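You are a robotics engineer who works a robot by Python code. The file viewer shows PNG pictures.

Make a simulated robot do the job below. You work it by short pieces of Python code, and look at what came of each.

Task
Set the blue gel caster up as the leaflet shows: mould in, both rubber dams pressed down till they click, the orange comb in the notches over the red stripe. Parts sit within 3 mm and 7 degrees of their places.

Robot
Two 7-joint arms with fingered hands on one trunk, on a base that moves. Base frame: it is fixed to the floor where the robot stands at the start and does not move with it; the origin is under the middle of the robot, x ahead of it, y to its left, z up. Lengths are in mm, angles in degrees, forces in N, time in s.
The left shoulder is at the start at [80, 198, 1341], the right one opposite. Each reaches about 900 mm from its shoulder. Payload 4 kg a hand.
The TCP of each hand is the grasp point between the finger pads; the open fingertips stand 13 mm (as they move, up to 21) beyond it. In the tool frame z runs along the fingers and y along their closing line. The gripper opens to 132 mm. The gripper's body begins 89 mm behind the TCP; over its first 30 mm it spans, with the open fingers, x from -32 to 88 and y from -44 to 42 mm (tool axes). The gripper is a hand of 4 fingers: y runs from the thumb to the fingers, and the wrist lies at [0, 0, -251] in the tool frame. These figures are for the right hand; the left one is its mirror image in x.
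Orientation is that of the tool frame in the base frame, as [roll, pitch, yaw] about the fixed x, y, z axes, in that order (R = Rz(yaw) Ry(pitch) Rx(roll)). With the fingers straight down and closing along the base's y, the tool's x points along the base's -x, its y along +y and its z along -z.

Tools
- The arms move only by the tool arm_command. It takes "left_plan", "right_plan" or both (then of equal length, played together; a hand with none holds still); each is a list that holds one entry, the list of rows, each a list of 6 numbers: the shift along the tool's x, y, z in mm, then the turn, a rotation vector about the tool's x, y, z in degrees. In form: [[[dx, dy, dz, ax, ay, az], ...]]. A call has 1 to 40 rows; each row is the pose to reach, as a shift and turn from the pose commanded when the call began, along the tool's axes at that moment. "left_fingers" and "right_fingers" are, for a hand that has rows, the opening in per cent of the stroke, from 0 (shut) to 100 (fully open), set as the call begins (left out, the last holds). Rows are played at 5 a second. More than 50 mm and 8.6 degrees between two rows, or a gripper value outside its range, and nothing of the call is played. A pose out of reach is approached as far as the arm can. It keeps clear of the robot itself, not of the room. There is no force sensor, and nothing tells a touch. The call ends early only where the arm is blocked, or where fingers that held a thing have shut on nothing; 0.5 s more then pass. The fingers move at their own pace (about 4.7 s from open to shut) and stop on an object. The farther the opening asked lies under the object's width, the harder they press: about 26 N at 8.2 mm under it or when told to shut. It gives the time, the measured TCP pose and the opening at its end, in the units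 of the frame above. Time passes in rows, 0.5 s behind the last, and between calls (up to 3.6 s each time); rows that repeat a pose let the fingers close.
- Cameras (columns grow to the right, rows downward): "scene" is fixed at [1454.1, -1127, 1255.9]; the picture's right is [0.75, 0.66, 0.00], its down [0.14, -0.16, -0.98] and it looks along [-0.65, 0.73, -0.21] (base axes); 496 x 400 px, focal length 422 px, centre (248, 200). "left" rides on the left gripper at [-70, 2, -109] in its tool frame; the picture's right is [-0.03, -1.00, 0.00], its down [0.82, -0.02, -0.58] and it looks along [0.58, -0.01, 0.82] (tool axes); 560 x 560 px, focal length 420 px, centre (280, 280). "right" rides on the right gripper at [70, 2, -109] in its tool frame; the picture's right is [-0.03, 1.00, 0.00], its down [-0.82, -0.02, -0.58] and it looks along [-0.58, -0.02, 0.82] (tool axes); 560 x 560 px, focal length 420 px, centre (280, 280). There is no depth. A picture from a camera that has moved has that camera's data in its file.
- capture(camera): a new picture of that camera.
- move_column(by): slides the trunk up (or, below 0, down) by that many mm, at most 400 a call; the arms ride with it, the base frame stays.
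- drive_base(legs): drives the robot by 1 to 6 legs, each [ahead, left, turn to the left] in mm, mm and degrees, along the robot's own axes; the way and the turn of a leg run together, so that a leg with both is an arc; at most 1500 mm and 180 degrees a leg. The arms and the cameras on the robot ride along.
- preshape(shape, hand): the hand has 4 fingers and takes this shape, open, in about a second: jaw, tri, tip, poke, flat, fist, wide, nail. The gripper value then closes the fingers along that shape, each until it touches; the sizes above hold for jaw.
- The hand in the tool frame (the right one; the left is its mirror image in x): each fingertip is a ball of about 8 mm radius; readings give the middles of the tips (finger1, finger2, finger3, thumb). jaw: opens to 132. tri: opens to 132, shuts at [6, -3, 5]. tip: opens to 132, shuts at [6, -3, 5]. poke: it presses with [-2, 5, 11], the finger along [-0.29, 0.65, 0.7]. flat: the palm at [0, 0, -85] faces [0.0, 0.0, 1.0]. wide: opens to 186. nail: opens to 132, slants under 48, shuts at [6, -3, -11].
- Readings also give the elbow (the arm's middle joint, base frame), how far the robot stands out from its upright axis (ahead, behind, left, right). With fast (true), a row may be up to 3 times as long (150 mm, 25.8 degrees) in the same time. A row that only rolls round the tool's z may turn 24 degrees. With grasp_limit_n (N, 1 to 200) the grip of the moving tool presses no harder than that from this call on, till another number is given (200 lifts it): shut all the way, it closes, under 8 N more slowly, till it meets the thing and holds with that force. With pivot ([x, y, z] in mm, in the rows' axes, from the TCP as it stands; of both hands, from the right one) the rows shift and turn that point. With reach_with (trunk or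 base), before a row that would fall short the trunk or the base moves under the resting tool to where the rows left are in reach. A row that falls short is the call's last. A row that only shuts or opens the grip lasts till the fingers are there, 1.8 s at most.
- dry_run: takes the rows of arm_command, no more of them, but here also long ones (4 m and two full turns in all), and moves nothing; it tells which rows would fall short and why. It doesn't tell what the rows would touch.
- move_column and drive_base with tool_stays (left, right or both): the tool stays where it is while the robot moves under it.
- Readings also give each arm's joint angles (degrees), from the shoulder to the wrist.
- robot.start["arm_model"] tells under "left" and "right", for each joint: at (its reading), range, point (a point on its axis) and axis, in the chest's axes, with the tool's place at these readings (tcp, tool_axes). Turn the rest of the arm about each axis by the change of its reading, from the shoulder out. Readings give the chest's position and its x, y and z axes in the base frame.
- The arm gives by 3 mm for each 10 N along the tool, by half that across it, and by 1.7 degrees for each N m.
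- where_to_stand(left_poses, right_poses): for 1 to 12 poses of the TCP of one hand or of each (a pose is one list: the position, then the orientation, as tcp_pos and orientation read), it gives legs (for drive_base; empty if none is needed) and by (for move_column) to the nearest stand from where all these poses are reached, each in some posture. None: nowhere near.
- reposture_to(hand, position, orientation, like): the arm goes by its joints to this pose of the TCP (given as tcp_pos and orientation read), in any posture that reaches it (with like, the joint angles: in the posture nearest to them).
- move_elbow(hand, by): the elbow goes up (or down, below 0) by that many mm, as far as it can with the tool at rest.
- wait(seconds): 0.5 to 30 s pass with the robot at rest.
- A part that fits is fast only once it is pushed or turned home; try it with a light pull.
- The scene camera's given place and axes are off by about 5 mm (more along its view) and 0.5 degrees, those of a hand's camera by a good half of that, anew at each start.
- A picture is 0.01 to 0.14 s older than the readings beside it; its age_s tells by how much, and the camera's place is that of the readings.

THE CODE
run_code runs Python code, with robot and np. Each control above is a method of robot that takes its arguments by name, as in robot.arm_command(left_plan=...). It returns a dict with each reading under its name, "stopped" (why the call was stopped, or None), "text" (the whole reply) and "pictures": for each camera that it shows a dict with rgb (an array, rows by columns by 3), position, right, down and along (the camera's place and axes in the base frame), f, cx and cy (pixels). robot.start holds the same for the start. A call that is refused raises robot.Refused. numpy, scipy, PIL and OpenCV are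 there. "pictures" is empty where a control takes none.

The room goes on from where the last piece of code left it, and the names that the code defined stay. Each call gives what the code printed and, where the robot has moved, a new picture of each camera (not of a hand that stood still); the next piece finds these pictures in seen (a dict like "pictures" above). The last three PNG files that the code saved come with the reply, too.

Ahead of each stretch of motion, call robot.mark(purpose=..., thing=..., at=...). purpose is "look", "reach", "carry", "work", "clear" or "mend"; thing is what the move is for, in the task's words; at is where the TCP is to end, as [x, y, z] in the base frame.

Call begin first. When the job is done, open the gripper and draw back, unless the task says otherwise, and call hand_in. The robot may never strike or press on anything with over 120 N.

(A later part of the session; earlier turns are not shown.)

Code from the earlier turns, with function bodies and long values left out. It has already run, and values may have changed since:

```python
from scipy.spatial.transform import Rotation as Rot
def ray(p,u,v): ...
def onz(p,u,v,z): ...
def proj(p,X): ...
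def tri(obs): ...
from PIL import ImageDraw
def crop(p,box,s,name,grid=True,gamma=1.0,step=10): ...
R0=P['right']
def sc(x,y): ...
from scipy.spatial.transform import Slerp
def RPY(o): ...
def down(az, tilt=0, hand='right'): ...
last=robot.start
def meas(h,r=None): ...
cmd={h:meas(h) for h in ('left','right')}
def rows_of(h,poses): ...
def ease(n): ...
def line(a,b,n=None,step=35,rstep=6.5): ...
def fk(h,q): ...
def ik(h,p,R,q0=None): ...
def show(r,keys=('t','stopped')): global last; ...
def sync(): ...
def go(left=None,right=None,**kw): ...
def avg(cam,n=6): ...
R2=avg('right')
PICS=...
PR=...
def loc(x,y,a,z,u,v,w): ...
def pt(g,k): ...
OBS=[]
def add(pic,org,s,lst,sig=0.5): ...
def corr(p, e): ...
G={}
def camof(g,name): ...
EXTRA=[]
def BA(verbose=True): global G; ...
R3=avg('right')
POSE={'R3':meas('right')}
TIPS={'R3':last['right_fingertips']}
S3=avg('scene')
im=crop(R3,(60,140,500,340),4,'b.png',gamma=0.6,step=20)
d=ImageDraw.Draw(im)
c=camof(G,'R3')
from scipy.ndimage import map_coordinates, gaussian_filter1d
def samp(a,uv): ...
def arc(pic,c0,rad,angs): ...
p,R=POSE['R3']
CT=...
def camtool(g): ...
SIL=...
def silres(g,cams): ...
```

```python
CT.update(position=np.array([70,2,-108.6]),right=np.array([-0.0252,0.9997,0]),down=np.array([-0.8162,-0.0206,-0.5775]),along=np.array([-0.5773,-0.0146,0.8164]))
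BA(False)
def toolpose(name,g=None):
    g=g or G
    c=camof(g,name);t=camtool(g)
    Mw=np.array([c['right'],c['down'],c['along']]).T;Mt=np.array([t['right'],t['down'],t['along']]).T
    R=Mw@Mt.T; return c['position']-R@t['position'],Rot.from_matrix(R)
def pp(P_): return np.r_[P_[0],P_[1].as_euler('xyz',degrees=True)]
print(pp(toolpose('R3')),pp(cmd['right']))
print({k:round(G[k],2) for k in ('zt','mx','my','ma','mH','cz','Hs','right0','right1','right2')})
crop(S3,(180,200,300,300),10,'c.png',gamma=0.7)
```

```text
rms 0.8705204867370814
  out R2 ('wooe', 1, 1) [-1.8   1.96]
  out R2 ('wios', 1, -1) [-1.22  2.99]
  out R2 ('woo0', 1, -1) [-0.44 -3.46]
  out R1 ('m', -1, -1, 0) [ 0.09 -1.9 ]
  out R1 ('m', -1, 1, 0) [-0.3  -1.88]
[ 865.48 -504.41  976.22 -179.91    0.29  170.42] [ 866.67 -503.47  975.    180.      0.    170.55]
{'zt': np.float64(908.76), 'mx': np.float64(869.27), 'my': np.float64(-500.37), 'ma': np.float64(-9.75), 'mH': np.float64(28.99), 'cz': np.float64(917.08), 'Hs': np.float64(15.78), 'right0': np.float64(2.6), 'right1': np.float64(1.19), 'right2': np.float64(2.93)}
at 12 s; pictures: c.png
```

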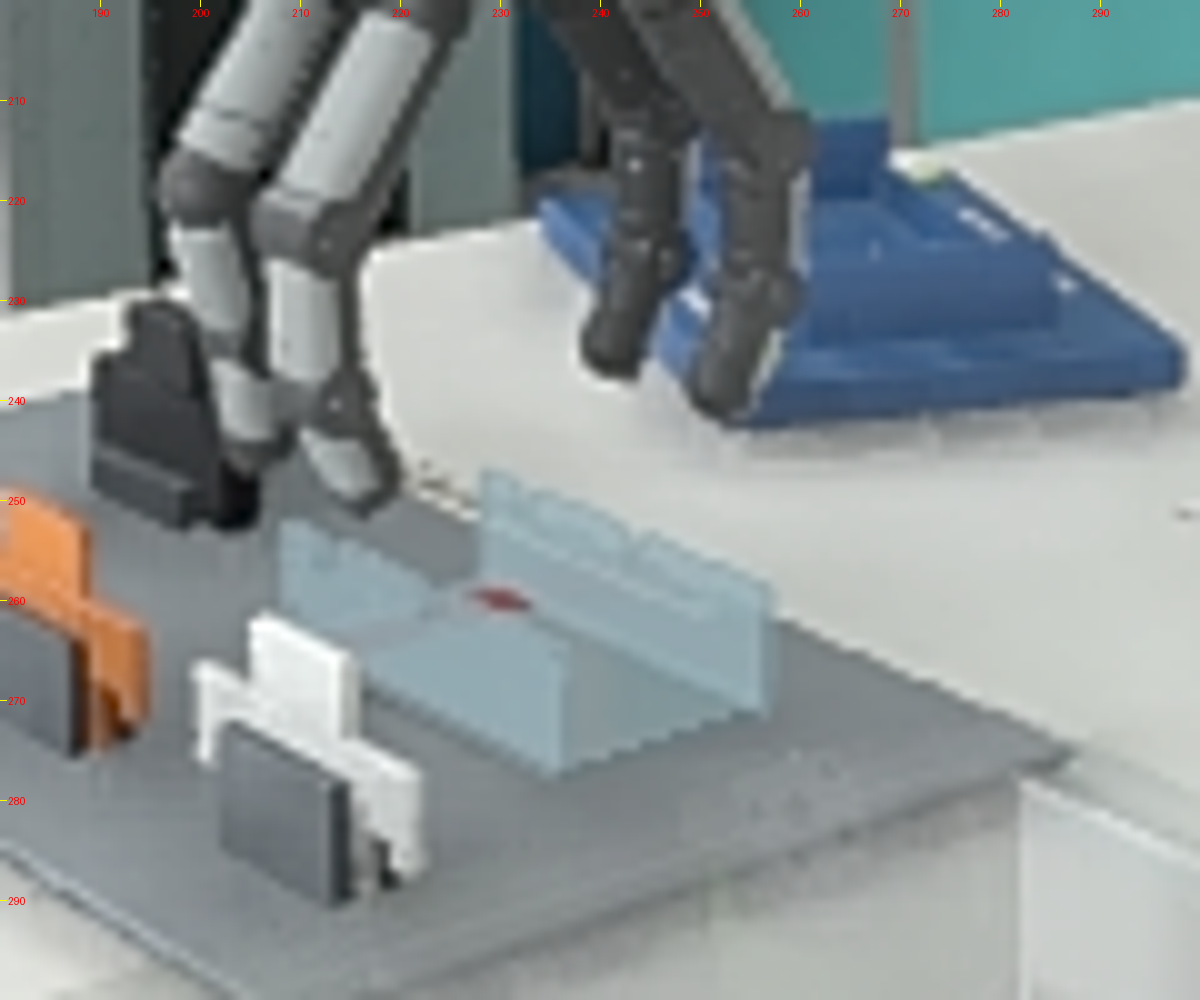

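```python
def resync(name):
    p,R=toolpose(name); cmd['right']=(p,Slerp([0,1],Rot.concatenate([cmd['right'][1],R]))(0.5))
resync('R3')
tgt=np.array([G['mx'],G['my'],937.3]); Rm=down(G['ma'])
robot.mark(purpose='reach',thing='mould',at=tgt.tolist())
r=go(right=line(cmd['right'],(tgt,Rm),step=12))
r=go(right=[cmd['right']],right_fingers=0,grasp_limit_n=15); print(r['right_fingertips'])
```

```text
{'t': 12.9, 'stopped': None}
left [976.9, 79.1, 1182.4] [-179.9, -25.0, -71.4] w 132.2 q [0.8, 22.4, 49.1, 56.2, 137.0, 159.3, -38.1]
right [869.6, -499.1, 936.3] [180.0, 0.1, 170.3] w 75.9 q [33.4, 14.1, 37.4, 45.6, 139.4, 119.5, 26.1]
chest [365.5, -29.5, 1427.0] base [360.7, -26.9, 0.4]
{'t': 14.4, 'stopped': None}
left [976.9, 79.1, 1182.3] [-179.9, -25.0, -71.4] w 132.2 q [0.8, 22.5, 49.1, 56.1, 137.0, 159.3, -38.1]
right [869.3, -499.2, 936.1] [180.0, 0.1, 170.3] w 52.5 q [33.4, 14.0, 37.5, 45.6, 139.5, 119.4, 26.2]
chest [365.5, -29.5, 1426.9] base [360.7, -26.9, 0.4]
[[17.8, 34.5, 5.5], [-19.2, 33.3, 5.0], [-18.2, -34.4, 5.2], [18.7, -34.4, 4.1]]
at 14 s; pictures: scene, right
```

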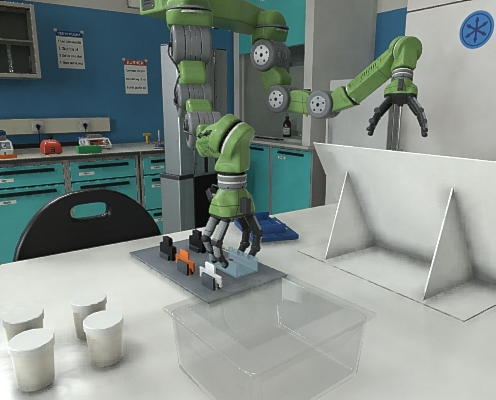

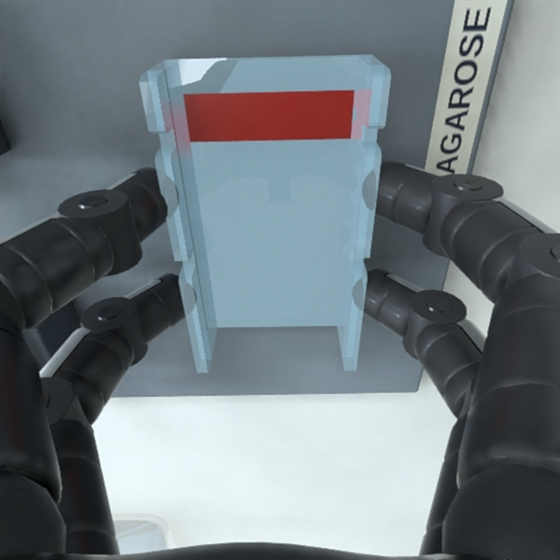

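```python
R4=avg('right'); PICS['R4']=('right',R4,0); S4=avg('scene')
im=crop(R4,(110,35,430,395),4,'a.png',gamma=1.2,step=20)
crop(S4,(180,215,290,295),11,'c.png',gamma=0.7)
c=camof(G,'R4')
for k in [('m',-1,-1,0),('m',-1,1,0),('m',-1,-1,1),('m',-1,1,1),('m',1,-1,1),('m',1,1,1),('tray',1,1)]: print(k,(proj(c,pt(G,k))-[110,35])*4)
```

```text
('m', -1, -1, 0) [184.82 106.34]
('m', -1, 1, 0) [1008.31   81.56]
('m', -1, -1, 1) [ 64.15 186.9 ]
('m', -1, 1, 1) [1090.27  156.7 ]
('m', 1, -1, 1) [ 322.4  1356.95]
('m', 1, 1, 1) [ 965.27 1344.51]
('tray', 1, 1) [1230.86 1433.84]
at 14 s; pictures: a.png, c.png
```

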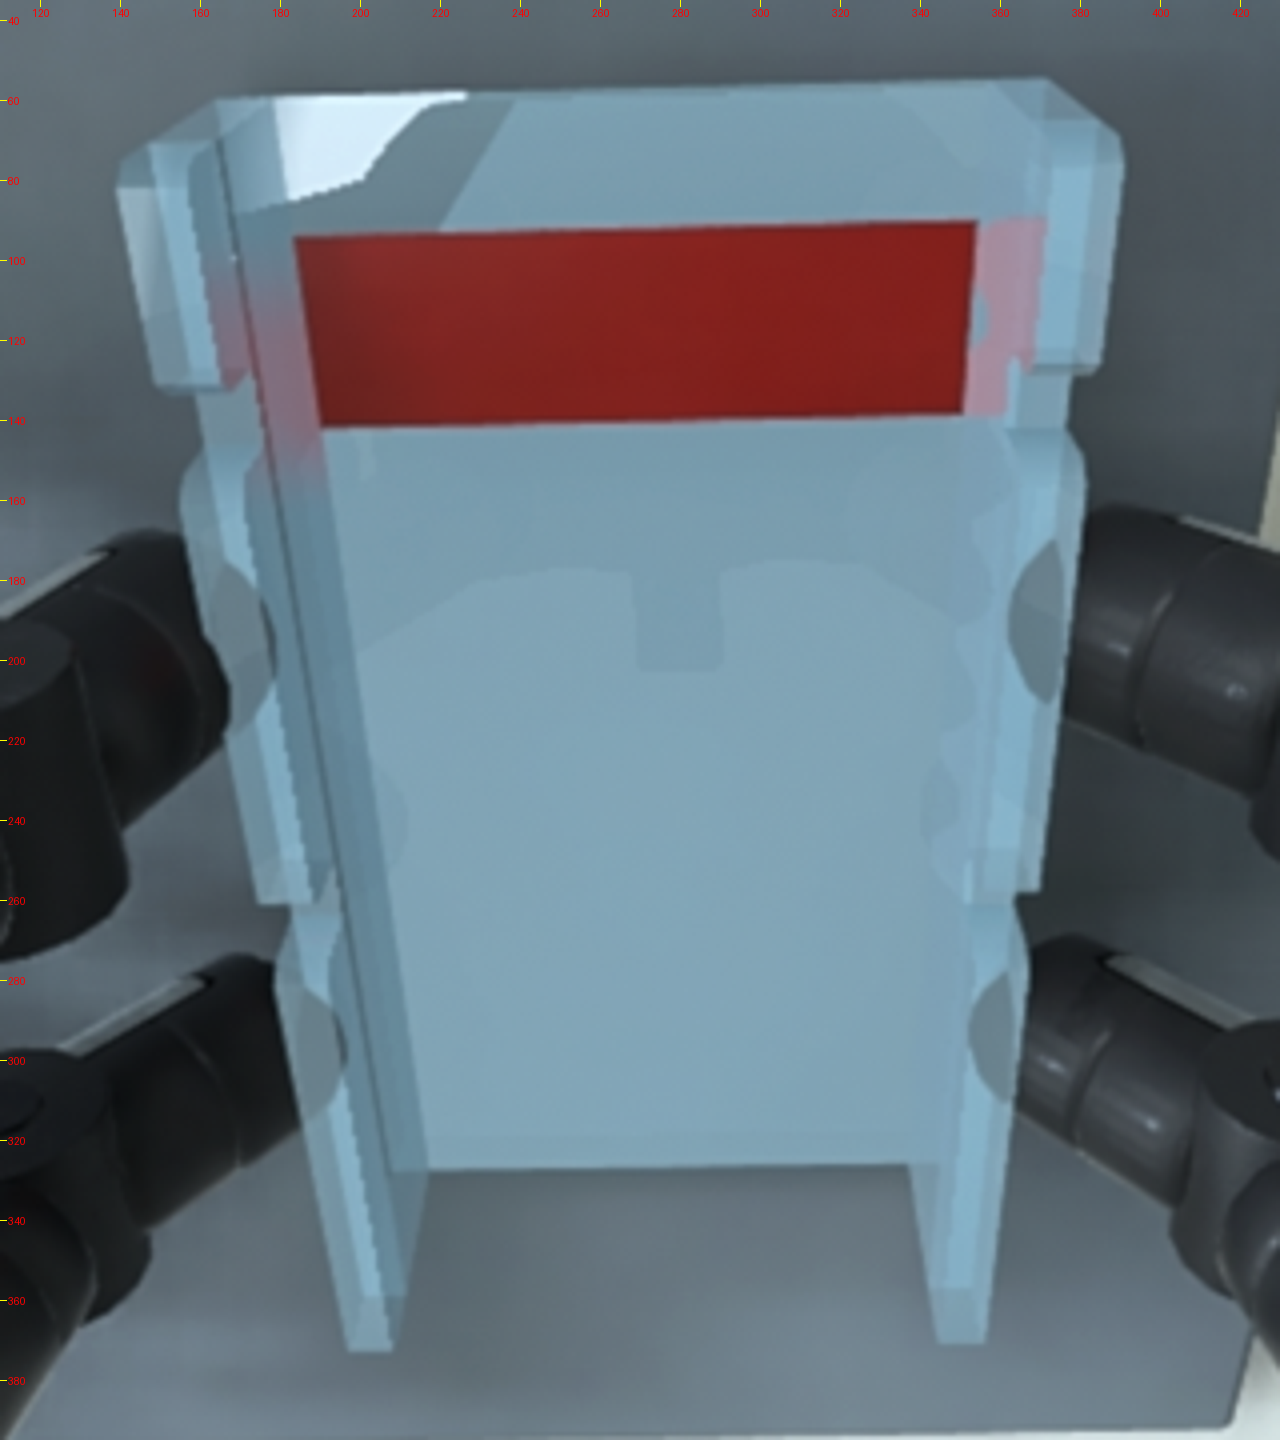

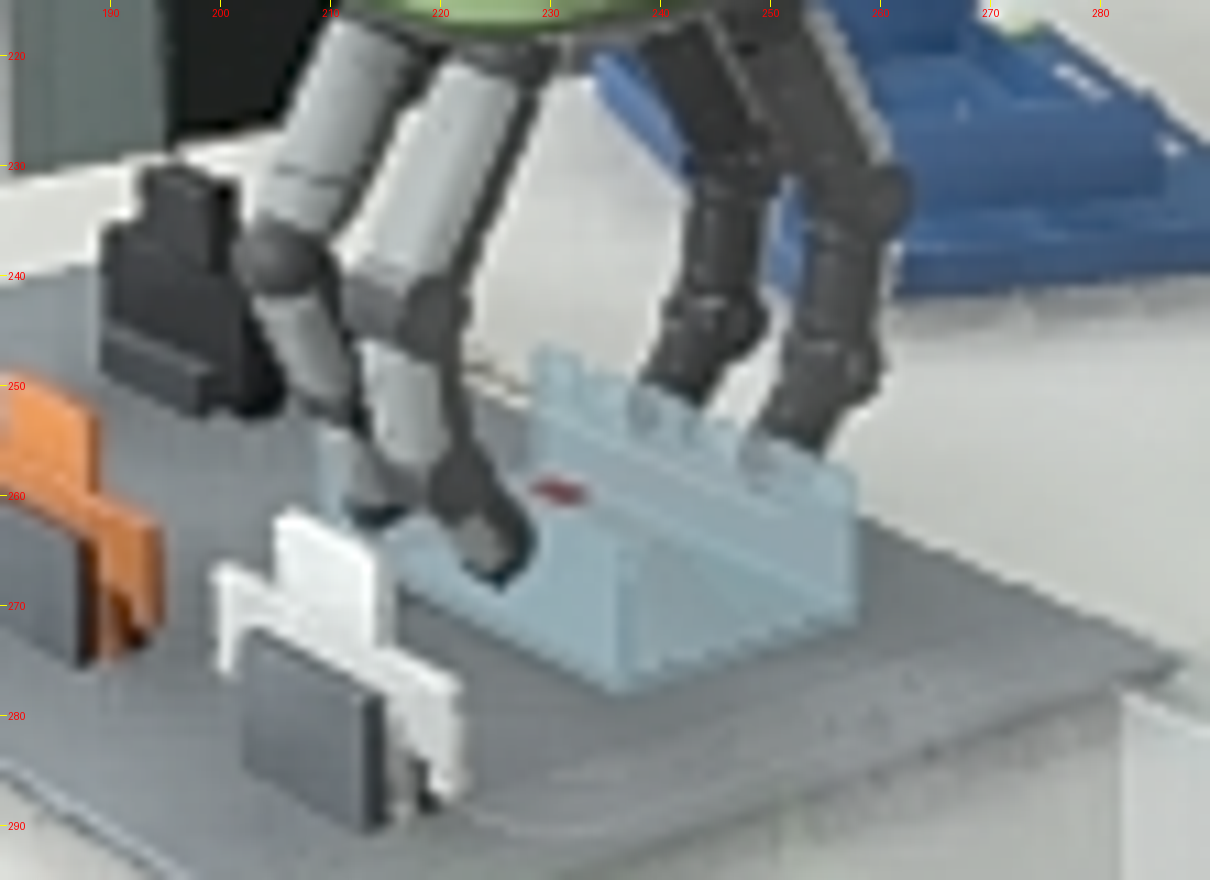

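```python
def route(start,wps,Rend,vmax=32,v0=8,v1=8,acc=7,rad=25,rot=(0.12,0.95),rmax=7.5):
    pts=[np.array(start[0],float)]+[np.array(w,float) for w in wps]
    Q=[pts[0]]
    for a,b,c in zip(pts,pts[1:],pts[2:]):
        r1=min(rad,.5*np.linalg.norm(b-a));r2=min(2*rad,.5*np.linalg.norm(c-b))
        A=b+(a-b)/np.linalg.norm(a-b)*r1;C=b+(c-b)/np.linalg.norm(c-b)*r2
        Q+=[(1-t)**2*A+2*t*(1-t)*b+t*t*C for t in np.linspace(0,1,20)]
    Q=np.array(Q+[pts[-1]]);s=np.r_[0,np.cumsum(np.linalg.norm(np.diff(Q,axis=0),axis=1))];L=s[-1]
    ss=np.linspace(0,L,2000);x=np.clip((ss/L-rot[0])/(rot[1]-rot[0]),0,1);fr=.5*x+.5*(3*x*x-2*x**3)
    ang=np.degrees((start[1].inv()*Rend).magnitude())
    v=np.minimum.reduce([np.full_like(ss,vmax),np.sqrt(v0**2+2*acc*ss),np.sqrt(v1**2+2*acc*(L-ss)),rmax/np.maximum(np.gradient(fr*ang,ss),1e-6)])
    T=np.r_[0,np.cumsum(np.diff(ss)/v[1:])];n=int(np.ceil(T[-1]))
    sk=np.interp(np.arange(1,n+1)/n*T[-1],T,ss);sl=Slerp([0,1],Rot.concatenate([start[1],Rend]))
    return [(np.array([np.interp(k,s,Q[:,i]) for i in range(3)]),sl(float(np.clip(np.interp(k,ss,fr),0,1)))) for k in sk]
def CA(u,v,z): return loc(G['cx'],G['cy'],G['ca'],0,u,v,z)
def ok(pr):
    t=robot.dry_run(right_plan=[rows_of('right',pr)])['text']; print(t.split('\n')[0]); return 'fall short' not in t
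add('R4',(110,35),4,[(('tray',1,1),(1231,1427))],1.2)
p0=cmd['right'][0]
pr=route(cmd['right'],[p0+[0,0,60],CA(-35,-5,1003)],down(G['ca']))
print(len(pr))
if ok(pr+[(CA(0,0,944),down(G['ca']))]):
    robot.mark(purpose='carry',thing='mould',at=CA(0,0,944.5).tolist())
    r=go(right=pr)
```

```text
15
every row is in reach
{'t': 17.9, 'stopped': None}
left [976.6, 80.4, 1182.3] [-180.0, -25.0, -71.4] w 132.2 q [0.8, 22.6, 47.6, 57.1, 138.1, 158.1, -37.2]
right [708.4, -214.3, 1002.8] [-179.8, 0.2, 147.3] w 52.5 q [-1.9, -45.5, 63.7, 95.0, 118.9, 148.8, 64.2]
chest [365.5, -28.0, 1432.1] base [360.7, -26.9, 0.4]
at 18 s; pictures: scene, right
```

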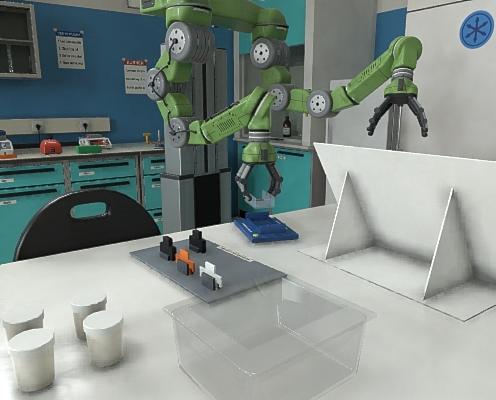

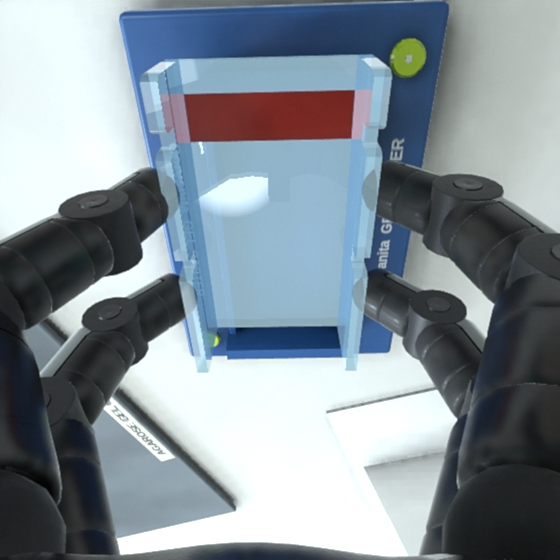

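```python
R5=avg('right'); PICS['R5']=('right',R5,0); S5=avg('scene')
def marks(name,box,s,fn,keys,gamma=1,step=20):
    im=crop(PICS[name][1],box,s,fn,gamma=gamma,step=step);d=ImageDraw.Draw(im);c=camof(G,name)
    for k in keys:
        x,y=(proj(c,pt(G,k))-box[:2])*s
        if 0<x<im.size[0] and 0<y<im.size[1]:
            d.ellipse([x-2,y-2,x+2,y+2],fill=(255,0,255)); print(fn,k,round(x),round(y))
    im.save(fn)
CK=[(n,i,j) for n in ('pl','wooe','wioe','wii0') for i in (-1,1) for j in (-1,1)]+[('bub',1,-1),('bub',-1,1),('tray',1,1)]
marks('R5',(105,0,465,130),5,'a.png',CK,0.8)
marks('R5',(170,300,410,385),7,'b.png',CK,0.7)
marks('R5',(200,480,260,530),8,'c.png',CK,1)
```

```text
a.png ('pl', -1, -1) 53 67
a.png ('pl', -1, 1) 1734 0
a.png ('wooe', -1, -1) 416 434
a.png ('wooe', -1, 1) 1382 399
a.png ('wioe', -1, -1) 432 542
a.png ('wioe', -1, 1) 1372 509
a.png ('wii0', -1, -1) 533 468
a.png ('wii0', -1, 1) 1264 442
a.png ('bub', -1, 1) 1541 280
b.png ('pl', 1, -1) 152 400
b.png ('pl', 1, 1) 1552 368
b.png ('wooe', 1, -1) 412 416
b.png ('wooe', 1, 1) 1290 396
b.png ('wioe', 1, -1) 402 349
b.png ('wioe', 1, 1) 1296 328
b.png ('wii0', 1, -1) 482 146
b.png ('wii0', 1, 1) 1204 128
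b.png ('bub', 1, -1) 260 292
c.png ('tray', 1, 1) 281 262
at 18 s; pictures: a.png, b.png, c.png
```

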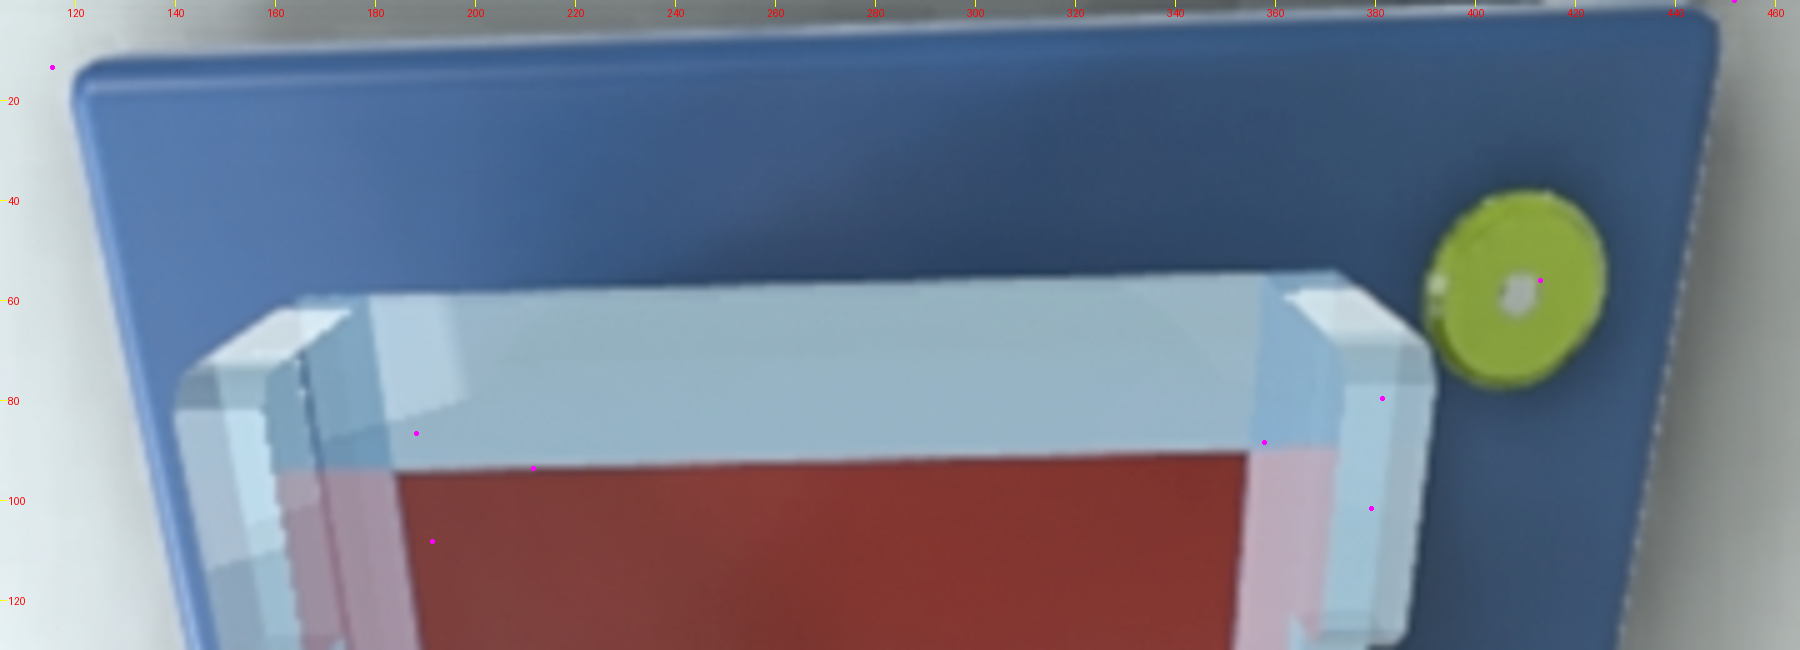

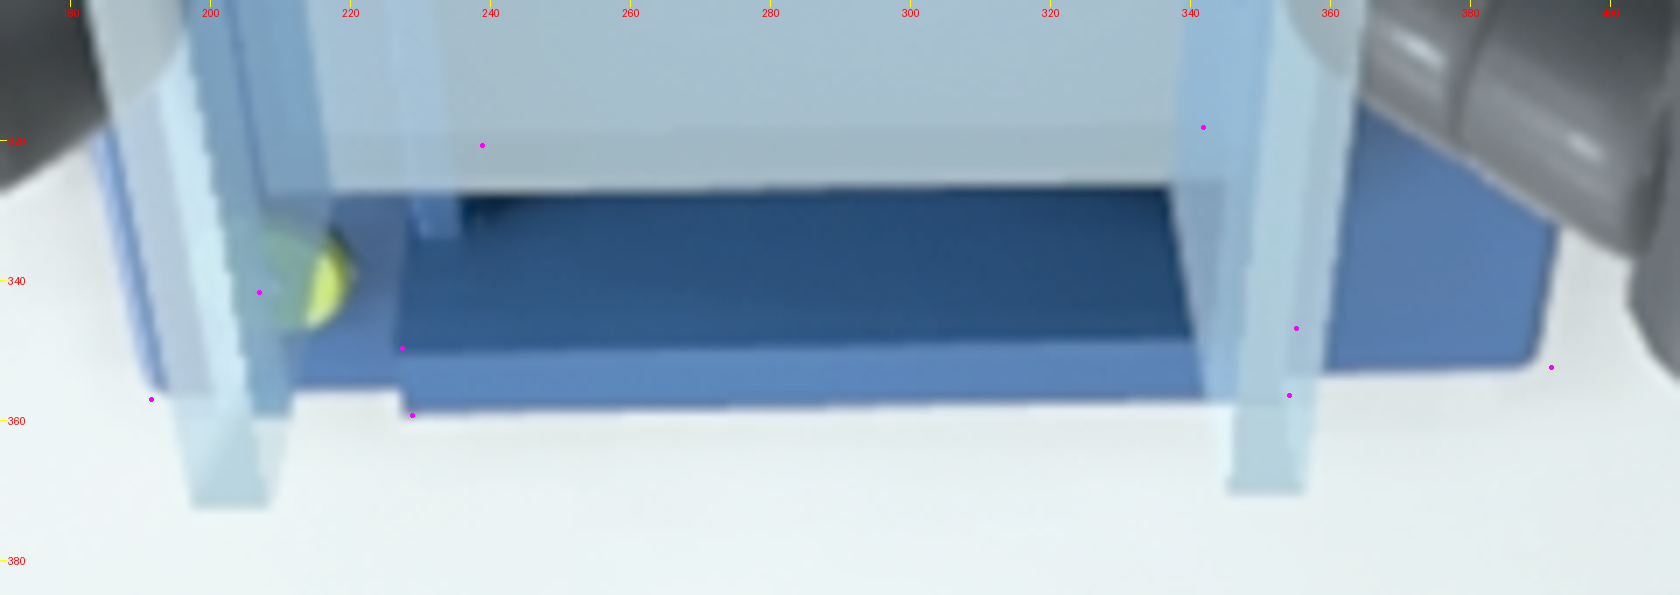

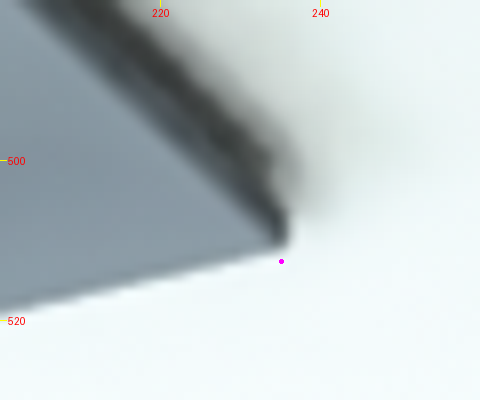

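```python
_pt0=pt
PR.update({'mc':(2,1),'ft':(3,1.5),'wt':(4,1),'s0':(-40,5),'s1':(-26,5)})
def body(g,n): return np.array([g[n+'X'],g[n+'Y'],g[n+'Z']]),RPY([g[n+'r'],g[n+'p'],g[n+'w']])
def newbody(n,p,rpy,sp=(10,10,10),sr=(3,3,5)):
    for k,v,s in zip('XYZrpw',list(p)+list(rpy),list(sp)+list(sr)): PR[n+k]=(v,s)
def mould_local(g,t,i,j):
    L,W,H,c,ft,wt=g['mL']/2,g['mW']/2,g['mH'],g['mc'],g['ft'],g['wt']
    return np.array({'b':(i*L,j*W,0),'t':(i*(L-c),j*W,H),'ti':(i*(L-c),j*(W-wt),H),'c':(i*L,j*W,H-c),'f':(i*L,j*(W-wt),ft),'s':(g['s0'] if i<0 else g['s1'],j*(W-wt),ft+.2)}[t])
def pt(g,k):
    if k[0]=='m':
        h=k[3] if len(k)>3 else 1
        t=h if isinstance(h,str) else 'bt'[h]
        return loc(g['mx'],g['my'],g['ma'],g['zt'],*mould_local(g,t,k[1],k[2]))
    if k[0]=='M':
        p,R=body(g,k[1]); return p+R.apply(mould_local(g,*k[2:]))
    return _pt0(g,k)
add('R5',(105,0),5,[(('pl',-1,-1),(69,82)),(('pl',-1,1),(1723,18))],1.0)
add('R5',(105,0),5,[(('bub',-1,1),(1520,295))],0.6)
add('R5',(170,300),7,[(('pl',1,-1),(155,394)),(('pl',1,1),(1536,367)),(('wooe',1,-1),(404,417)),(('wioe',1,-1),(394,355)),(('wiis',1,-1),(461,236)),(('wios',1,-1),(417,238))],0.6)
add('R5',(200,480),8,[(('tray',1,1),(283,249))],0.8)
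add('R3',(170,30),5,[(('m',-1,-1,'s'),(229,246)),(('m',-1,1,'s'),(896,226)),(('m',1,-1,'s'),(247,439)),(('m',1,1,'s'),(885,423)),(('m',1,-1,'f'),(333,1241)),(('m',1,1,'f'),(835,1230)),(('m',1,-1,'ti'),(308,1396)),(('m',1,1,'ti'),(864,1385))],0.6)
newbody('M4',[G['mx'],G['my'],G['zt']],[0,0,G['ma']])
add('R4',(110,35),4,[(('M','M4')+k,v) for k,v in [(('b',-1,-1),(216,100)),(('b',-1,1),(1048,78)),(('t',-1,-1),(116,187)),(('t',-1,1),(1125,163)),(('c',-1,-1),(121,160)),(('c',-1,1),(1120,137)),(('t',1,-1),(347,1352)),(('t',1,1),(985,1342)),(('ti',1,-1),(392,1352)),(('ti',1,1),(938,1343)),(('f',1,-1),(428,1170)),(('f',1,1),(908,1164)),(('s',-1,-1),(294,238)),(('s',-1,1),(977,220)),(('s',1,-1),(321,428)),(('s',1,1),(963,413))]],0.6)
newbody('M5',cmd['right'][0]-[0,0,27.5],[0,0,G['ca']])
add('R5',(105,0),5,[(('M','M5')+k,v) for k,v in [(('b',-1,-1),(297,296)),(('b',-1,1),(1337,269)),(('t',-1,-1),(173,409)),(('t',-1,1),(1438,383)),(('c',-1,-1),(180,376)),(('c',-1,1),(1432,347)),(('s',-1,-1),(395,472)),(('s',-1,1),(1249,451))]],0.6)
add('R5',(170,300),7,[(('M','M5')+k,v) for k,v in [(('t',1,-1),(191,510)),(('t',1,1),(1306,493)),(('ti',1,-1),(270,509)),(('ti',1,1),(1226,495)),(('f',1,-1),(331,194)),(('f',1,1),(1168,183))]],0.6)
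EXTRA[:]=[silres,lambda g,c:np.array([(g['M4Z']-g['zt']-.3)/.4])]
BA()
for n,b in (('R4','M4'),('R5','M5')):
    p,R=toolpose(n);q,Q=body(G,b);print(n,pp((p,R)),R.inv().apply(q-p),(R.inv()*Q).as_euler('xyz',degrees=True))
print(pp(cmd['right']))
```

```text
rms 0.820461471376702
  out R2 ('wooe', 1, 1) [-2.05  2.34]
  out R2 ('wios', 1, -1) [-3.47  1.39]
  out R2 ('woo0', 1, -1) [-0.89 -3.62]
  out R1 ('m', -1, -1, 0) [-0.16 -1.61]
  out R1 ('m', -1, 1, 0) [-0.23 -1.54]
zt 909.01±0.95; tx 792.57±0.66; ty -516.79±0.50; ta -9.83±0.13; tL 339.15±1.10; tW 196.73±0.75; mx 869.80±0.48; my -500.74±0.39; ma -9.81±0.11; mL 101.05±0.40; mW 58.85±0.22; mH 27.14±0.31; ax 726.44±0.38; ay -470.60±0.38; aa -9.98±0.26; bx 712.84±0.47; by -549.11±0.55; ba -10.49±0.52; dL 57.57±0.27; dT 11.41±0.22; dH 30.22±0.58; dl 27.03±0.24; dt 9.98±0.24; dh 47.88±0.53; ox 808.81±0.81; oy -581.11±0.72; oa -10.12±0.60; oL 72.83±1.26; oT 3.97±0.48; oH 30.76±0.75; ol 30.13±1.48; oh 46.42±0.64; cx 741.43±0.40; cy -230.19±0.38; ca -32.62±0.12; cz 916.71±0.94; cL 187.07±0.53; cW 127.59±0.43; Lo 141.87±0.71; Li 126.55±0.71; Wo 70.47±0.43; Wi 62.49±0.79; He 25.23±0.44; Hs 12.52±0.58; bu 75.64±0.28; bv 50.32±0.28; bh 4.34±0.54; cT 12.10±0.75; tipr 7.84±0.13; tipz -0.25±0.68; mc 1.20±0.07; ft 1.07±0.40; wt 4.26±0.07; s0 -41.38±0.17; s1 -27.39±0.15; M4X 870.77±0.48; M4Y -498.29±0.38; M4Z 909.11±0.96; M4r 0.12±0.22; M4p -0.47±0.18; M4w -10.02±0.12; M5X 709.49±0.42; M5Y -215.47±0.37; M5Z 975.35±0.99; M5r -0.17±0.22; M5p -0.38±0.17; M5w -33.19±0.11; scene0 2.17±2.61; scene1 4.72±3.04; scene2 0.05±2.85; scene3 -0.45±0.16; scene4 0.46±0.14; scene5 0.15±0.20; left0 1.65±1.81; left1 -0.30±1.59; left2 0.99±1.74; left3 0.17±0.14; left4 0.05±0.16; left5 -0.08±0.17; right0 2.76±0.29; right1 1.47±0.45; right2 2.81±0.68; right3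 -0.10±0.09; right4 -0.13±0.11; right5 0.24±0.07; odo0 0.59±1.38; odo1 -1.39±1.57; odo2 0.08±0.11
R4 [ 869.99 -498.45  935.88 -180.      0.14  170.42] [-0.67  0.29 26.77] [-179.87    0.33 -179.56]
R5 [ 708.71 -215.38 1002.03 -179.83    0.22  147.32] [-0.61  0.43 26.68] [ 179.99    0.16 -179.49]
[ 709.06 -215.   1003.    180.      0.    147.54]
at 18 s; pictures: none, as the robot has not moved
```

```python
def tool_for(picname,bname,pos,yaw,level=True):
    # tool pose that puts the held body at pos / yaw
    p,R=toolpose(picname);q,Q=body(G,bname)
    Rrel=R.inv()*Q;t=R.inv().apply(q-p)
    Rn=RPY([0,0,yaw])*Rrel.inv()
    return np.array(pos)-Rn.apply(t),Rn
resync('R5')
pT,RT=tool_for('R5','M5',CA(0,0,G['cz']),G['ca']); print(pp((pT,RT)))
pr=route(cmd['right'],[pT+[0,0,36],pT+[0,0,18]],RT,vmax=18,v1=5,rad=12,rot=(0,.7))
r=go(right=pr)
R6=avg('right'); PICS['R6']=('right',R6,0); S6=avg('scene')
marks('R6',(40,0,520,150),3.7,'a.png',CK+[('wiis',-1,-1),('wiis',-1,1)],0.7)
marks('R6',(140,300,430,420),6,'b.png',CK+[('wiis',1,-1),('wiis',1,1)],0.7)
```

```text
[ 740.74 -230.27  943.39  179.99   -0.16  147.89]
{'t': 19.2, 'stopped': None}
left [976.4, 80.4, 1182.5] [-179.9, -25.0, -71.4] w 132.2 q [0.8, 22.5, 47.7, 57.1, 138.0, 158.2, -37.2]
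right [742.3, -229.0, 961.1] [179.9, -0.3, 147.8] w 52.5 q [1.5, -34.4, 54.2, 89.3, 125.7, 140.8, 66.9]
chest [365.6, -28.1, 1432.0] base [360.7, -26.9, 0.4]
a.png ('wioe', -1, -1) 311 45
a.png ('wioe', -1, 1) 1332 20
a.png ('wii0', -1, -1) 452 28
a.png ('wii0', -1, 1) 1211 10
a.png ('wiis', -1, -1) 415 35
a.png ('wiis', -1, 1) 1239 15
b.png ('pl', 1, -1) 88 408
b.png ('pl', 1, 1) 1563 385
b.png ('wooe', 1, -1) 333 443
b.png ('wooe', 1, 1) 1296 429
b.png ('wioe', 1, -1) 318 369
b.png ('wioe', 1, 1) 1305 354
b.png ('wii0', 1, -1) 422 136
b.png ('wii0', 1, 1) 1207 124
b.png ('bub', 1, -1) 198 291
b.png ('wiis', 1, -1) 399 245
b.png ('wiis', 1, 1) 1227 232
at 19 s; pictures: scene, right, a.png, b.png
```

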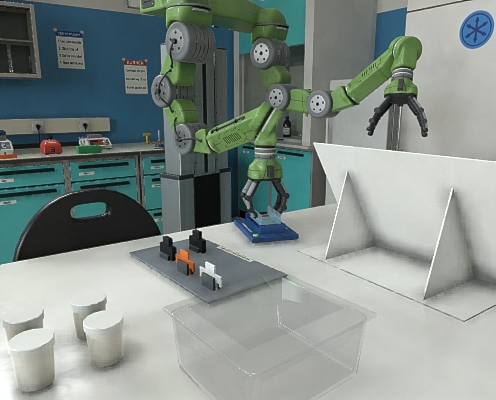

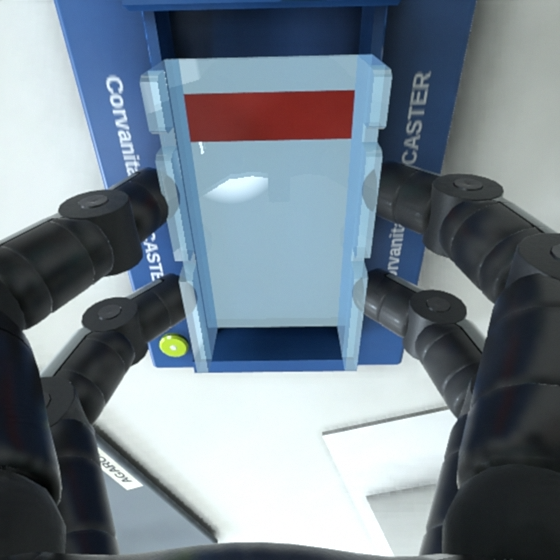

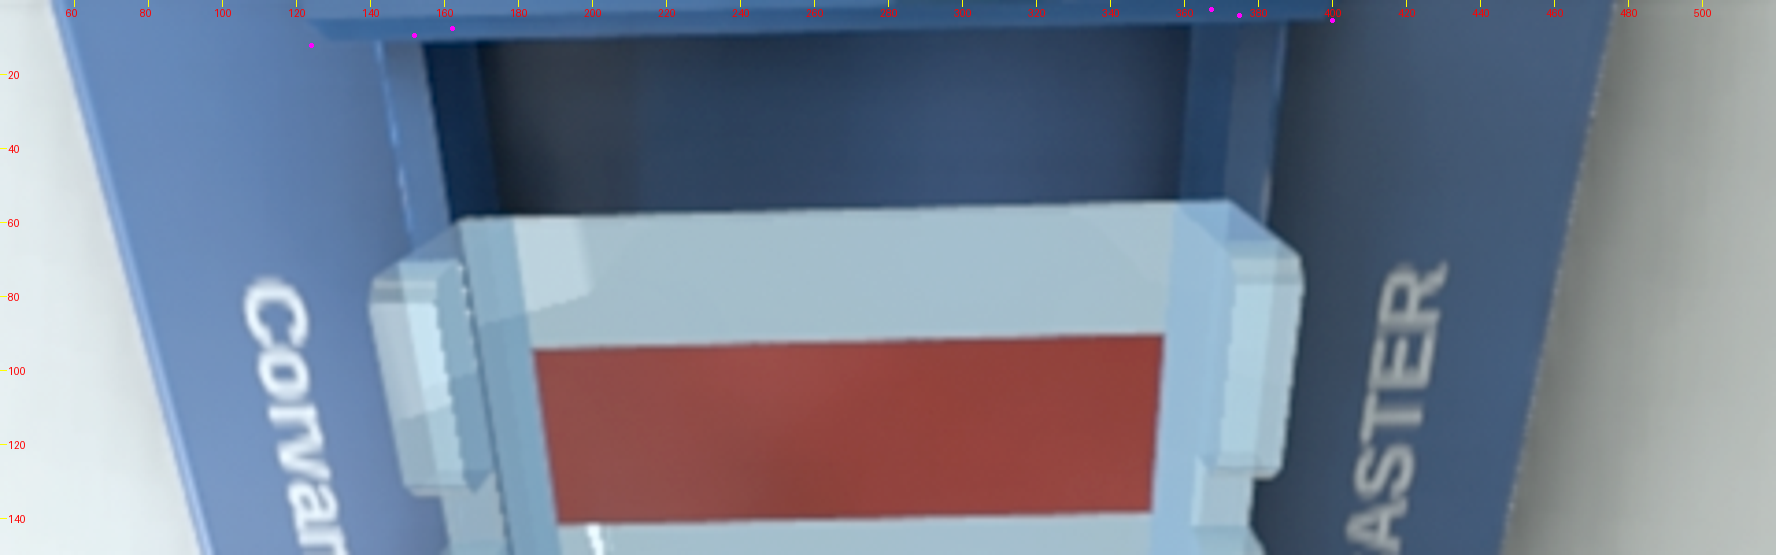

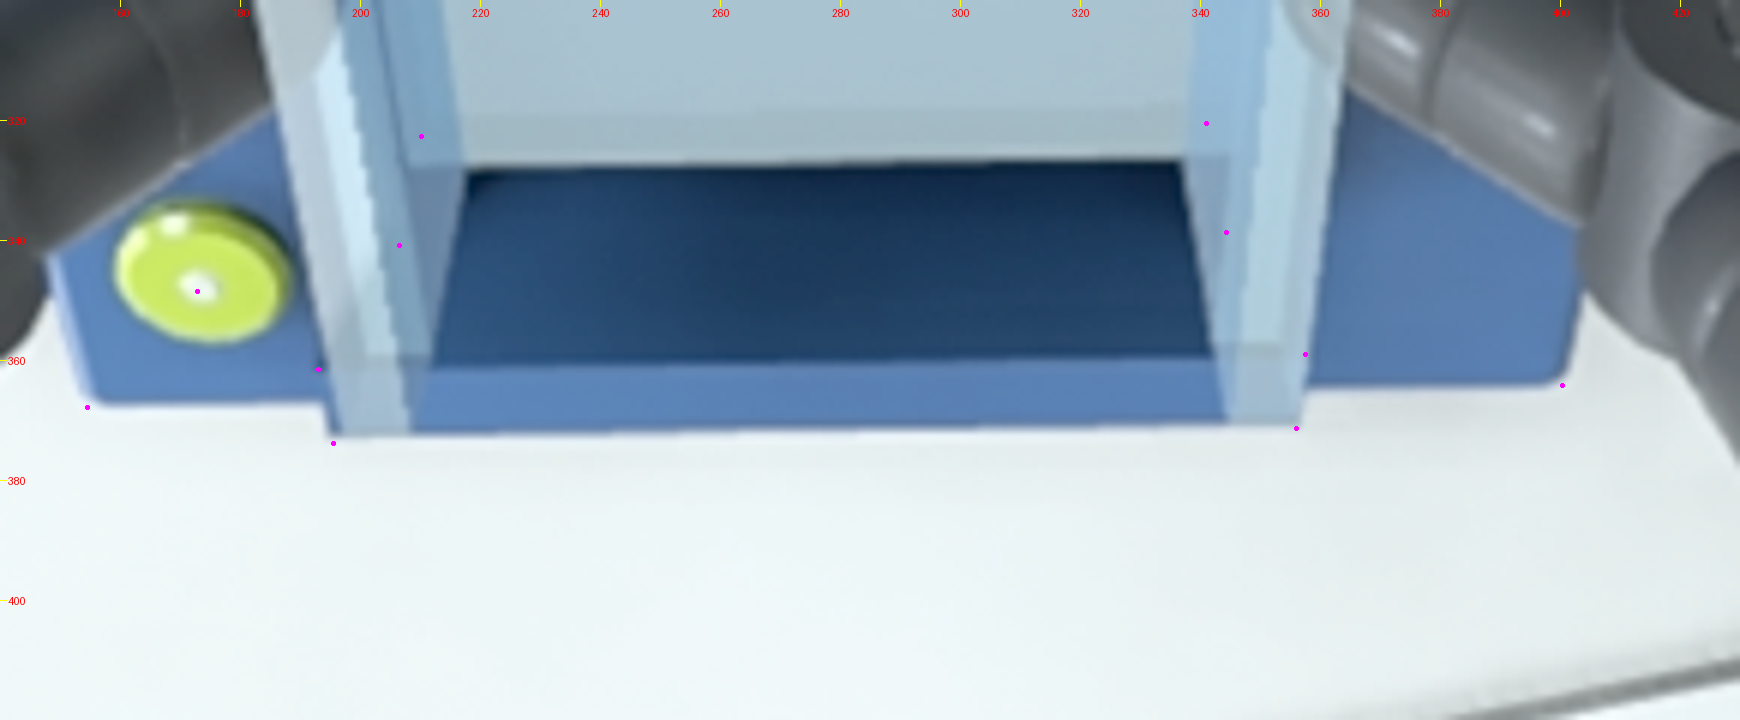

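```python
LINES=[]
def addline(pic,org,s,k1,k2,pts,sig=0.6):
    for x,y in pts: LINES.append((pic,k1,k2,np.array([org[0]+x/s,org[1]+y/s]),sig))
def lineres(g,cams):
    o=[];cache={}
    for pic,k1,k2,uv,sig in LINES:
        if (pic,k1,k2) not in cache: cache[pic,k1,k2]=(proj(cams[pic],pt(g,k1)),proj(cams[pic],pt(g,k2)))
        a,b=cache[pic,k1,k2];d=(b-a)/np.linalg.norm(b-a);e=uv-a;o.append((d[0]*e[1]-d[1]*e[0])/sig)
    return np.array(o)
PR['Ws']=(68,5);PR['Wb']=(60,5)
OBS[:]=[(p,(('wiss',)+k[1:] if k[0]=='wios' else (('wib0',)+k[1:] if k[0]=='wii0' else k)),uv,s) for p,k,uv,s in OBS if not (p=='R2' and k in [('woo0',1,-1),('wooe',1,1)])]
o=(40,0)
addline('R6',o,3.7,('wiss',-1,-1),('wiss',1,-1),[(378,44),(413,240)],1)
addline('R6',o,3.7,('wiss',-1,1),('wiss',1,1),[(1285,26),(1269,220)],1)
addline('R6',o,3.7,('wiis',-1,-1),('wiis',1,-1),[(422,44),(449,220)])
addline('R6',o,3.7,('wiis',-1,1),('wiis',1,1),[(1235,26),(1223,195)])
addline('R6',o,3.7,('wib0',-1,-1),('wib0',1,-1),[(477,44),(499,212)])
addline('R6',o,3.7,('wib0',-1,1),('wib0',1,1),[(1192,28),(1179,198)])
addline('R6',o,3.7,('pl',-1,-1),('pl',1,-1),[(50,0),(200,552)],1)
addline('R6',o,3.7,('pl',-1,1),('pl',1,1),[(1614,4),(1501,552)],1)
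addline('R6',o,3.7,('wioe',-1,-1),('wioe',-1,1),[(450,42),(800,33),(1170,25)])
add('R6',(140,300),6,[(('bub',1,-1),(198,287)),(('pl',1,-1),(92,406)),(('pl',1,1),(1565,385)),(('wooe',1,-1),(329,437)),(('wioe',1,-1),(315,369))],0.6)
addline('R6',(140,300),6,('wioe',1,-1),('wioe',1,1),[(440,368),(1200,358)])
addline('R6',(140,300),6,('wooe',1,-1),('wooe',1,1),[(440,434),(1200,425)])
newbody('M6',cmd['right'][0]-[0,0,26.7],[0,0,G['ca']])
add('R6',o,3.7,[(('M','M6')+k,v) for k,v in [(('b',-1,-1),(460,218)),(('b',-1,1),(1229,200)),(('t',-1,-1),(368,304)),(('t',-1,1),(1304,283)),(('s',-1,-1),(533,350)),(('s',-1,1),(1165,334)),(('s',1,-1),(558,525)),(('s',1,1),(1151,513))]],0.6)
add('R6',(140,300),6,[(('M','M6')+k,v) for k,v in [(('t',1,-1),(343,436)),(('t',1,1),(1300,424)),(('ti',1,-1),(411,435)),(('ti',1,1),(1231,425)),(('f',1,-1),(467,170)),(('f',1,1),(1181,159))]],0.6)
def rigid(pairs):
    def f(g,cams):
        o=[]
        rel=[]
        for n,b in pairs:
            c=cams[n];M=np.array([c['right'],c['down'],c['along']]);q,Q=body(g,b)
            rel.append((M@(q-c['position']),Rot.from_matrix(M)*Q))
        for (a,A),(b,B) in zip(rel,rel[1:]): o+=list((a-b)/.2)+list((A.inv()*B).as_rotvec(degrees=True)/.15)
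        return np.array(o)
    return f
EXTRA+= [lineres,rigid([('R5','M5'),('R6','M6')])]
BA()
def inCA(p): 
    d=np.array(p)-[G['cx'],G['cy'],G['cz']]; return RPY([0,0,-G['ca']]).apply(d)
q,Q=body(G,'M6');print('mould in caster',inCA(q),Q.as_euler('xyz',degrees=True)-[0,0,G['ca']]); print(pp(toolpose('R6')),pp(cmd['right']))
```

```text
rms 0.6898658580015072
  out R2 ('wiss', 1, -1) [-2.89  1.93]
  out S ('tray', 1, 1) [-0.69 -1.51]
  out R1 ('m', -1, -1, 0) [-0.14 -1.58]
  out R1 ('m', -1, 1, 0) [-0.19 -1.51]
zt 908.97±0.92; tx 792.62±0.65; ty -516.78±0.48; ta -9.83±0.13; tL 339.26±1.06; tW 196.76±0.72; mx 869.93±0.46; my -500.70±0.38; ma -9.81±0.11; mL 101.15±0.37; mW 58.88±0.20; mH 27.08±0.28; ax 726.46±0.37; ay -470.57±0.37; aa -9.96±0.25; bx 712.88±0.46; by -549.11±0.54; ba -10.48±0.52; dL 57.60±0.27; dT 11.42±0.22; dH 30.19±0.57; dl 27.04±0.24; dt 9.98±0.24; dh 47.84±0.52; ox 808.90±0.81; oy -581.11±0.71; oa -10.11±0.59; oL 72.85±1.26; oT 3.97±0.48; oH 30.72±0.74; ol 30.14±1.48; oh 46.38±0.64; cx 741.50±0.32; cy -230.20±0.28; ca -32.67±0.09; cz 916.66±0.88; cL 187.08±0.50; cW 127.75±0.35; Lo 141.35±0.57; Li 126.55±0.41; Wo 70.97±0.34; Wi 62.02±0.31; He 25.24±0.33; Hs 12.47±0.48; bu 75.61±0.25; bv 50.31±0.22; bh 4.22±0.38; cT 12.13±0.74; tipr 7.85±0.13; tipz -0.24±0.67; mc 1.22±0.06; ft 1.07±0.35; wt 4.29±0.06; s0 -41.41±0.16; s1 -27.43±0.13; M4X 870.82±0.47; M4Y -498.30±0.38; M4Z 909.07±0.93; M4r 0.13±0.21; M4p -0.46±0.17; M4w -10.02±0.12; M5X 709.57±0.37; M5Y -215.46±0.32; M5Z 975.27±0.94; M5r -0.10±0.18; M5p -0.35±0.15; M5w -33.19±0.10; Ws 69.12±0.40; Wb 59.30±0.26; M6X 741.18±0.37; M6Y -228.81±0.31; M6Z 935.28±0.94; M6r 0.07±0.18; M6p 0.20±0.16; M6w -32.56±0.11; scene0 2.36±2.60; scene1 4.72±3.04; scene2 -0.12±2.78; scene3 -0.45±0.16; scene4 0.45±0.14; scene5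 0.16±0.20; left0 1.96±1.78; left1 -0.19±1.57; left2 0.90±1.71; left3 0.18±0.14; left4 0.04±0.16; left5 -0.08±0.17; right0 2.75±0.26; right1 1.41±0.45; right2 2.83±0.67; right3 -0.12±0.08; right4 -0.13±0.09; right5 0.24±0.06; odo0 0.55±1.33; odo1 -1.39±1.55; odo2 0.08±0.11
mould in caster [-1.02  1.   18.62] [0.07 0.2  0.11]
[ 740.51 -228.9   961.91 -180.     -0.32  147.91] [ 740.74 -230.27  961.39  179.99   -0.16  147.89]
at 19 s; pictures: none, as the robot has not moved
```

```python
q,Q=body(G,'M6'); dlt=CA(0,0,G['cz'])-q
p0,R_=cmd['right']; Rn=RPY([0,0,-0.1])*R_
pr=[(p0+[dlt[0],dlt[1],-z],Rn) for z in (3,7.5,12,16,19)]
r=go(right=pr)
R7=avg('right'); PICS['R7']=('right',R7,0)
marks('R7',(40,0,520,150),3.7,'a.png',CK+[('wiis',-1,-1),('wiis',-1,1)],0.7)
marks('R7',(120,310,430,430),6,'b.png',CK+[('wiis',1,-1),('wiis',1,1)],0.7)
```

```text
{'t': 20.4, 'stopped': None}
left [975.6, 79.8, 1181.8] [-179.9, -25.0, -71.5] w 132.2 q [0.8, 22.5, 47.6, 57.1, 138.1, 158.1, -37.2]
right [740.9, -230.6, 946.0] [179.9, -0.1, 147.8] w 52.5 q [1.5, -32.7, 50.1, 89.7, 128.7, 136.5, 69.8]
chest [364.1, -28.9, 1433.1] base [360.6, -26.9, 0.4]
a.png ('wioe', -1, -1) 209 13
a.png ('wiis', -1, -1) 345 4
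b.png ('pl', 1, -1) 151 473
b.png ('pl', 1, 1) 1733 449
b.png ('wooe', 1, -1) 403 536
b.png ('wooe', 1, 1) 1456 521
b.png ('wioe', 1, -1) 386 463
b.png ('wioe', 1, 1) 1467 447
b.png ('wii0', 1, -1) 509 194
b.png ('wii0', 1, 1) 1349 180
b.png ('bub', 1, -1) 266 356
b.png ('wiis', 1, -1) 483 318
b.png ('wiis', 1, 1) 1372 304
at 20 s; pictures: scene, right, a.png, b.png
```

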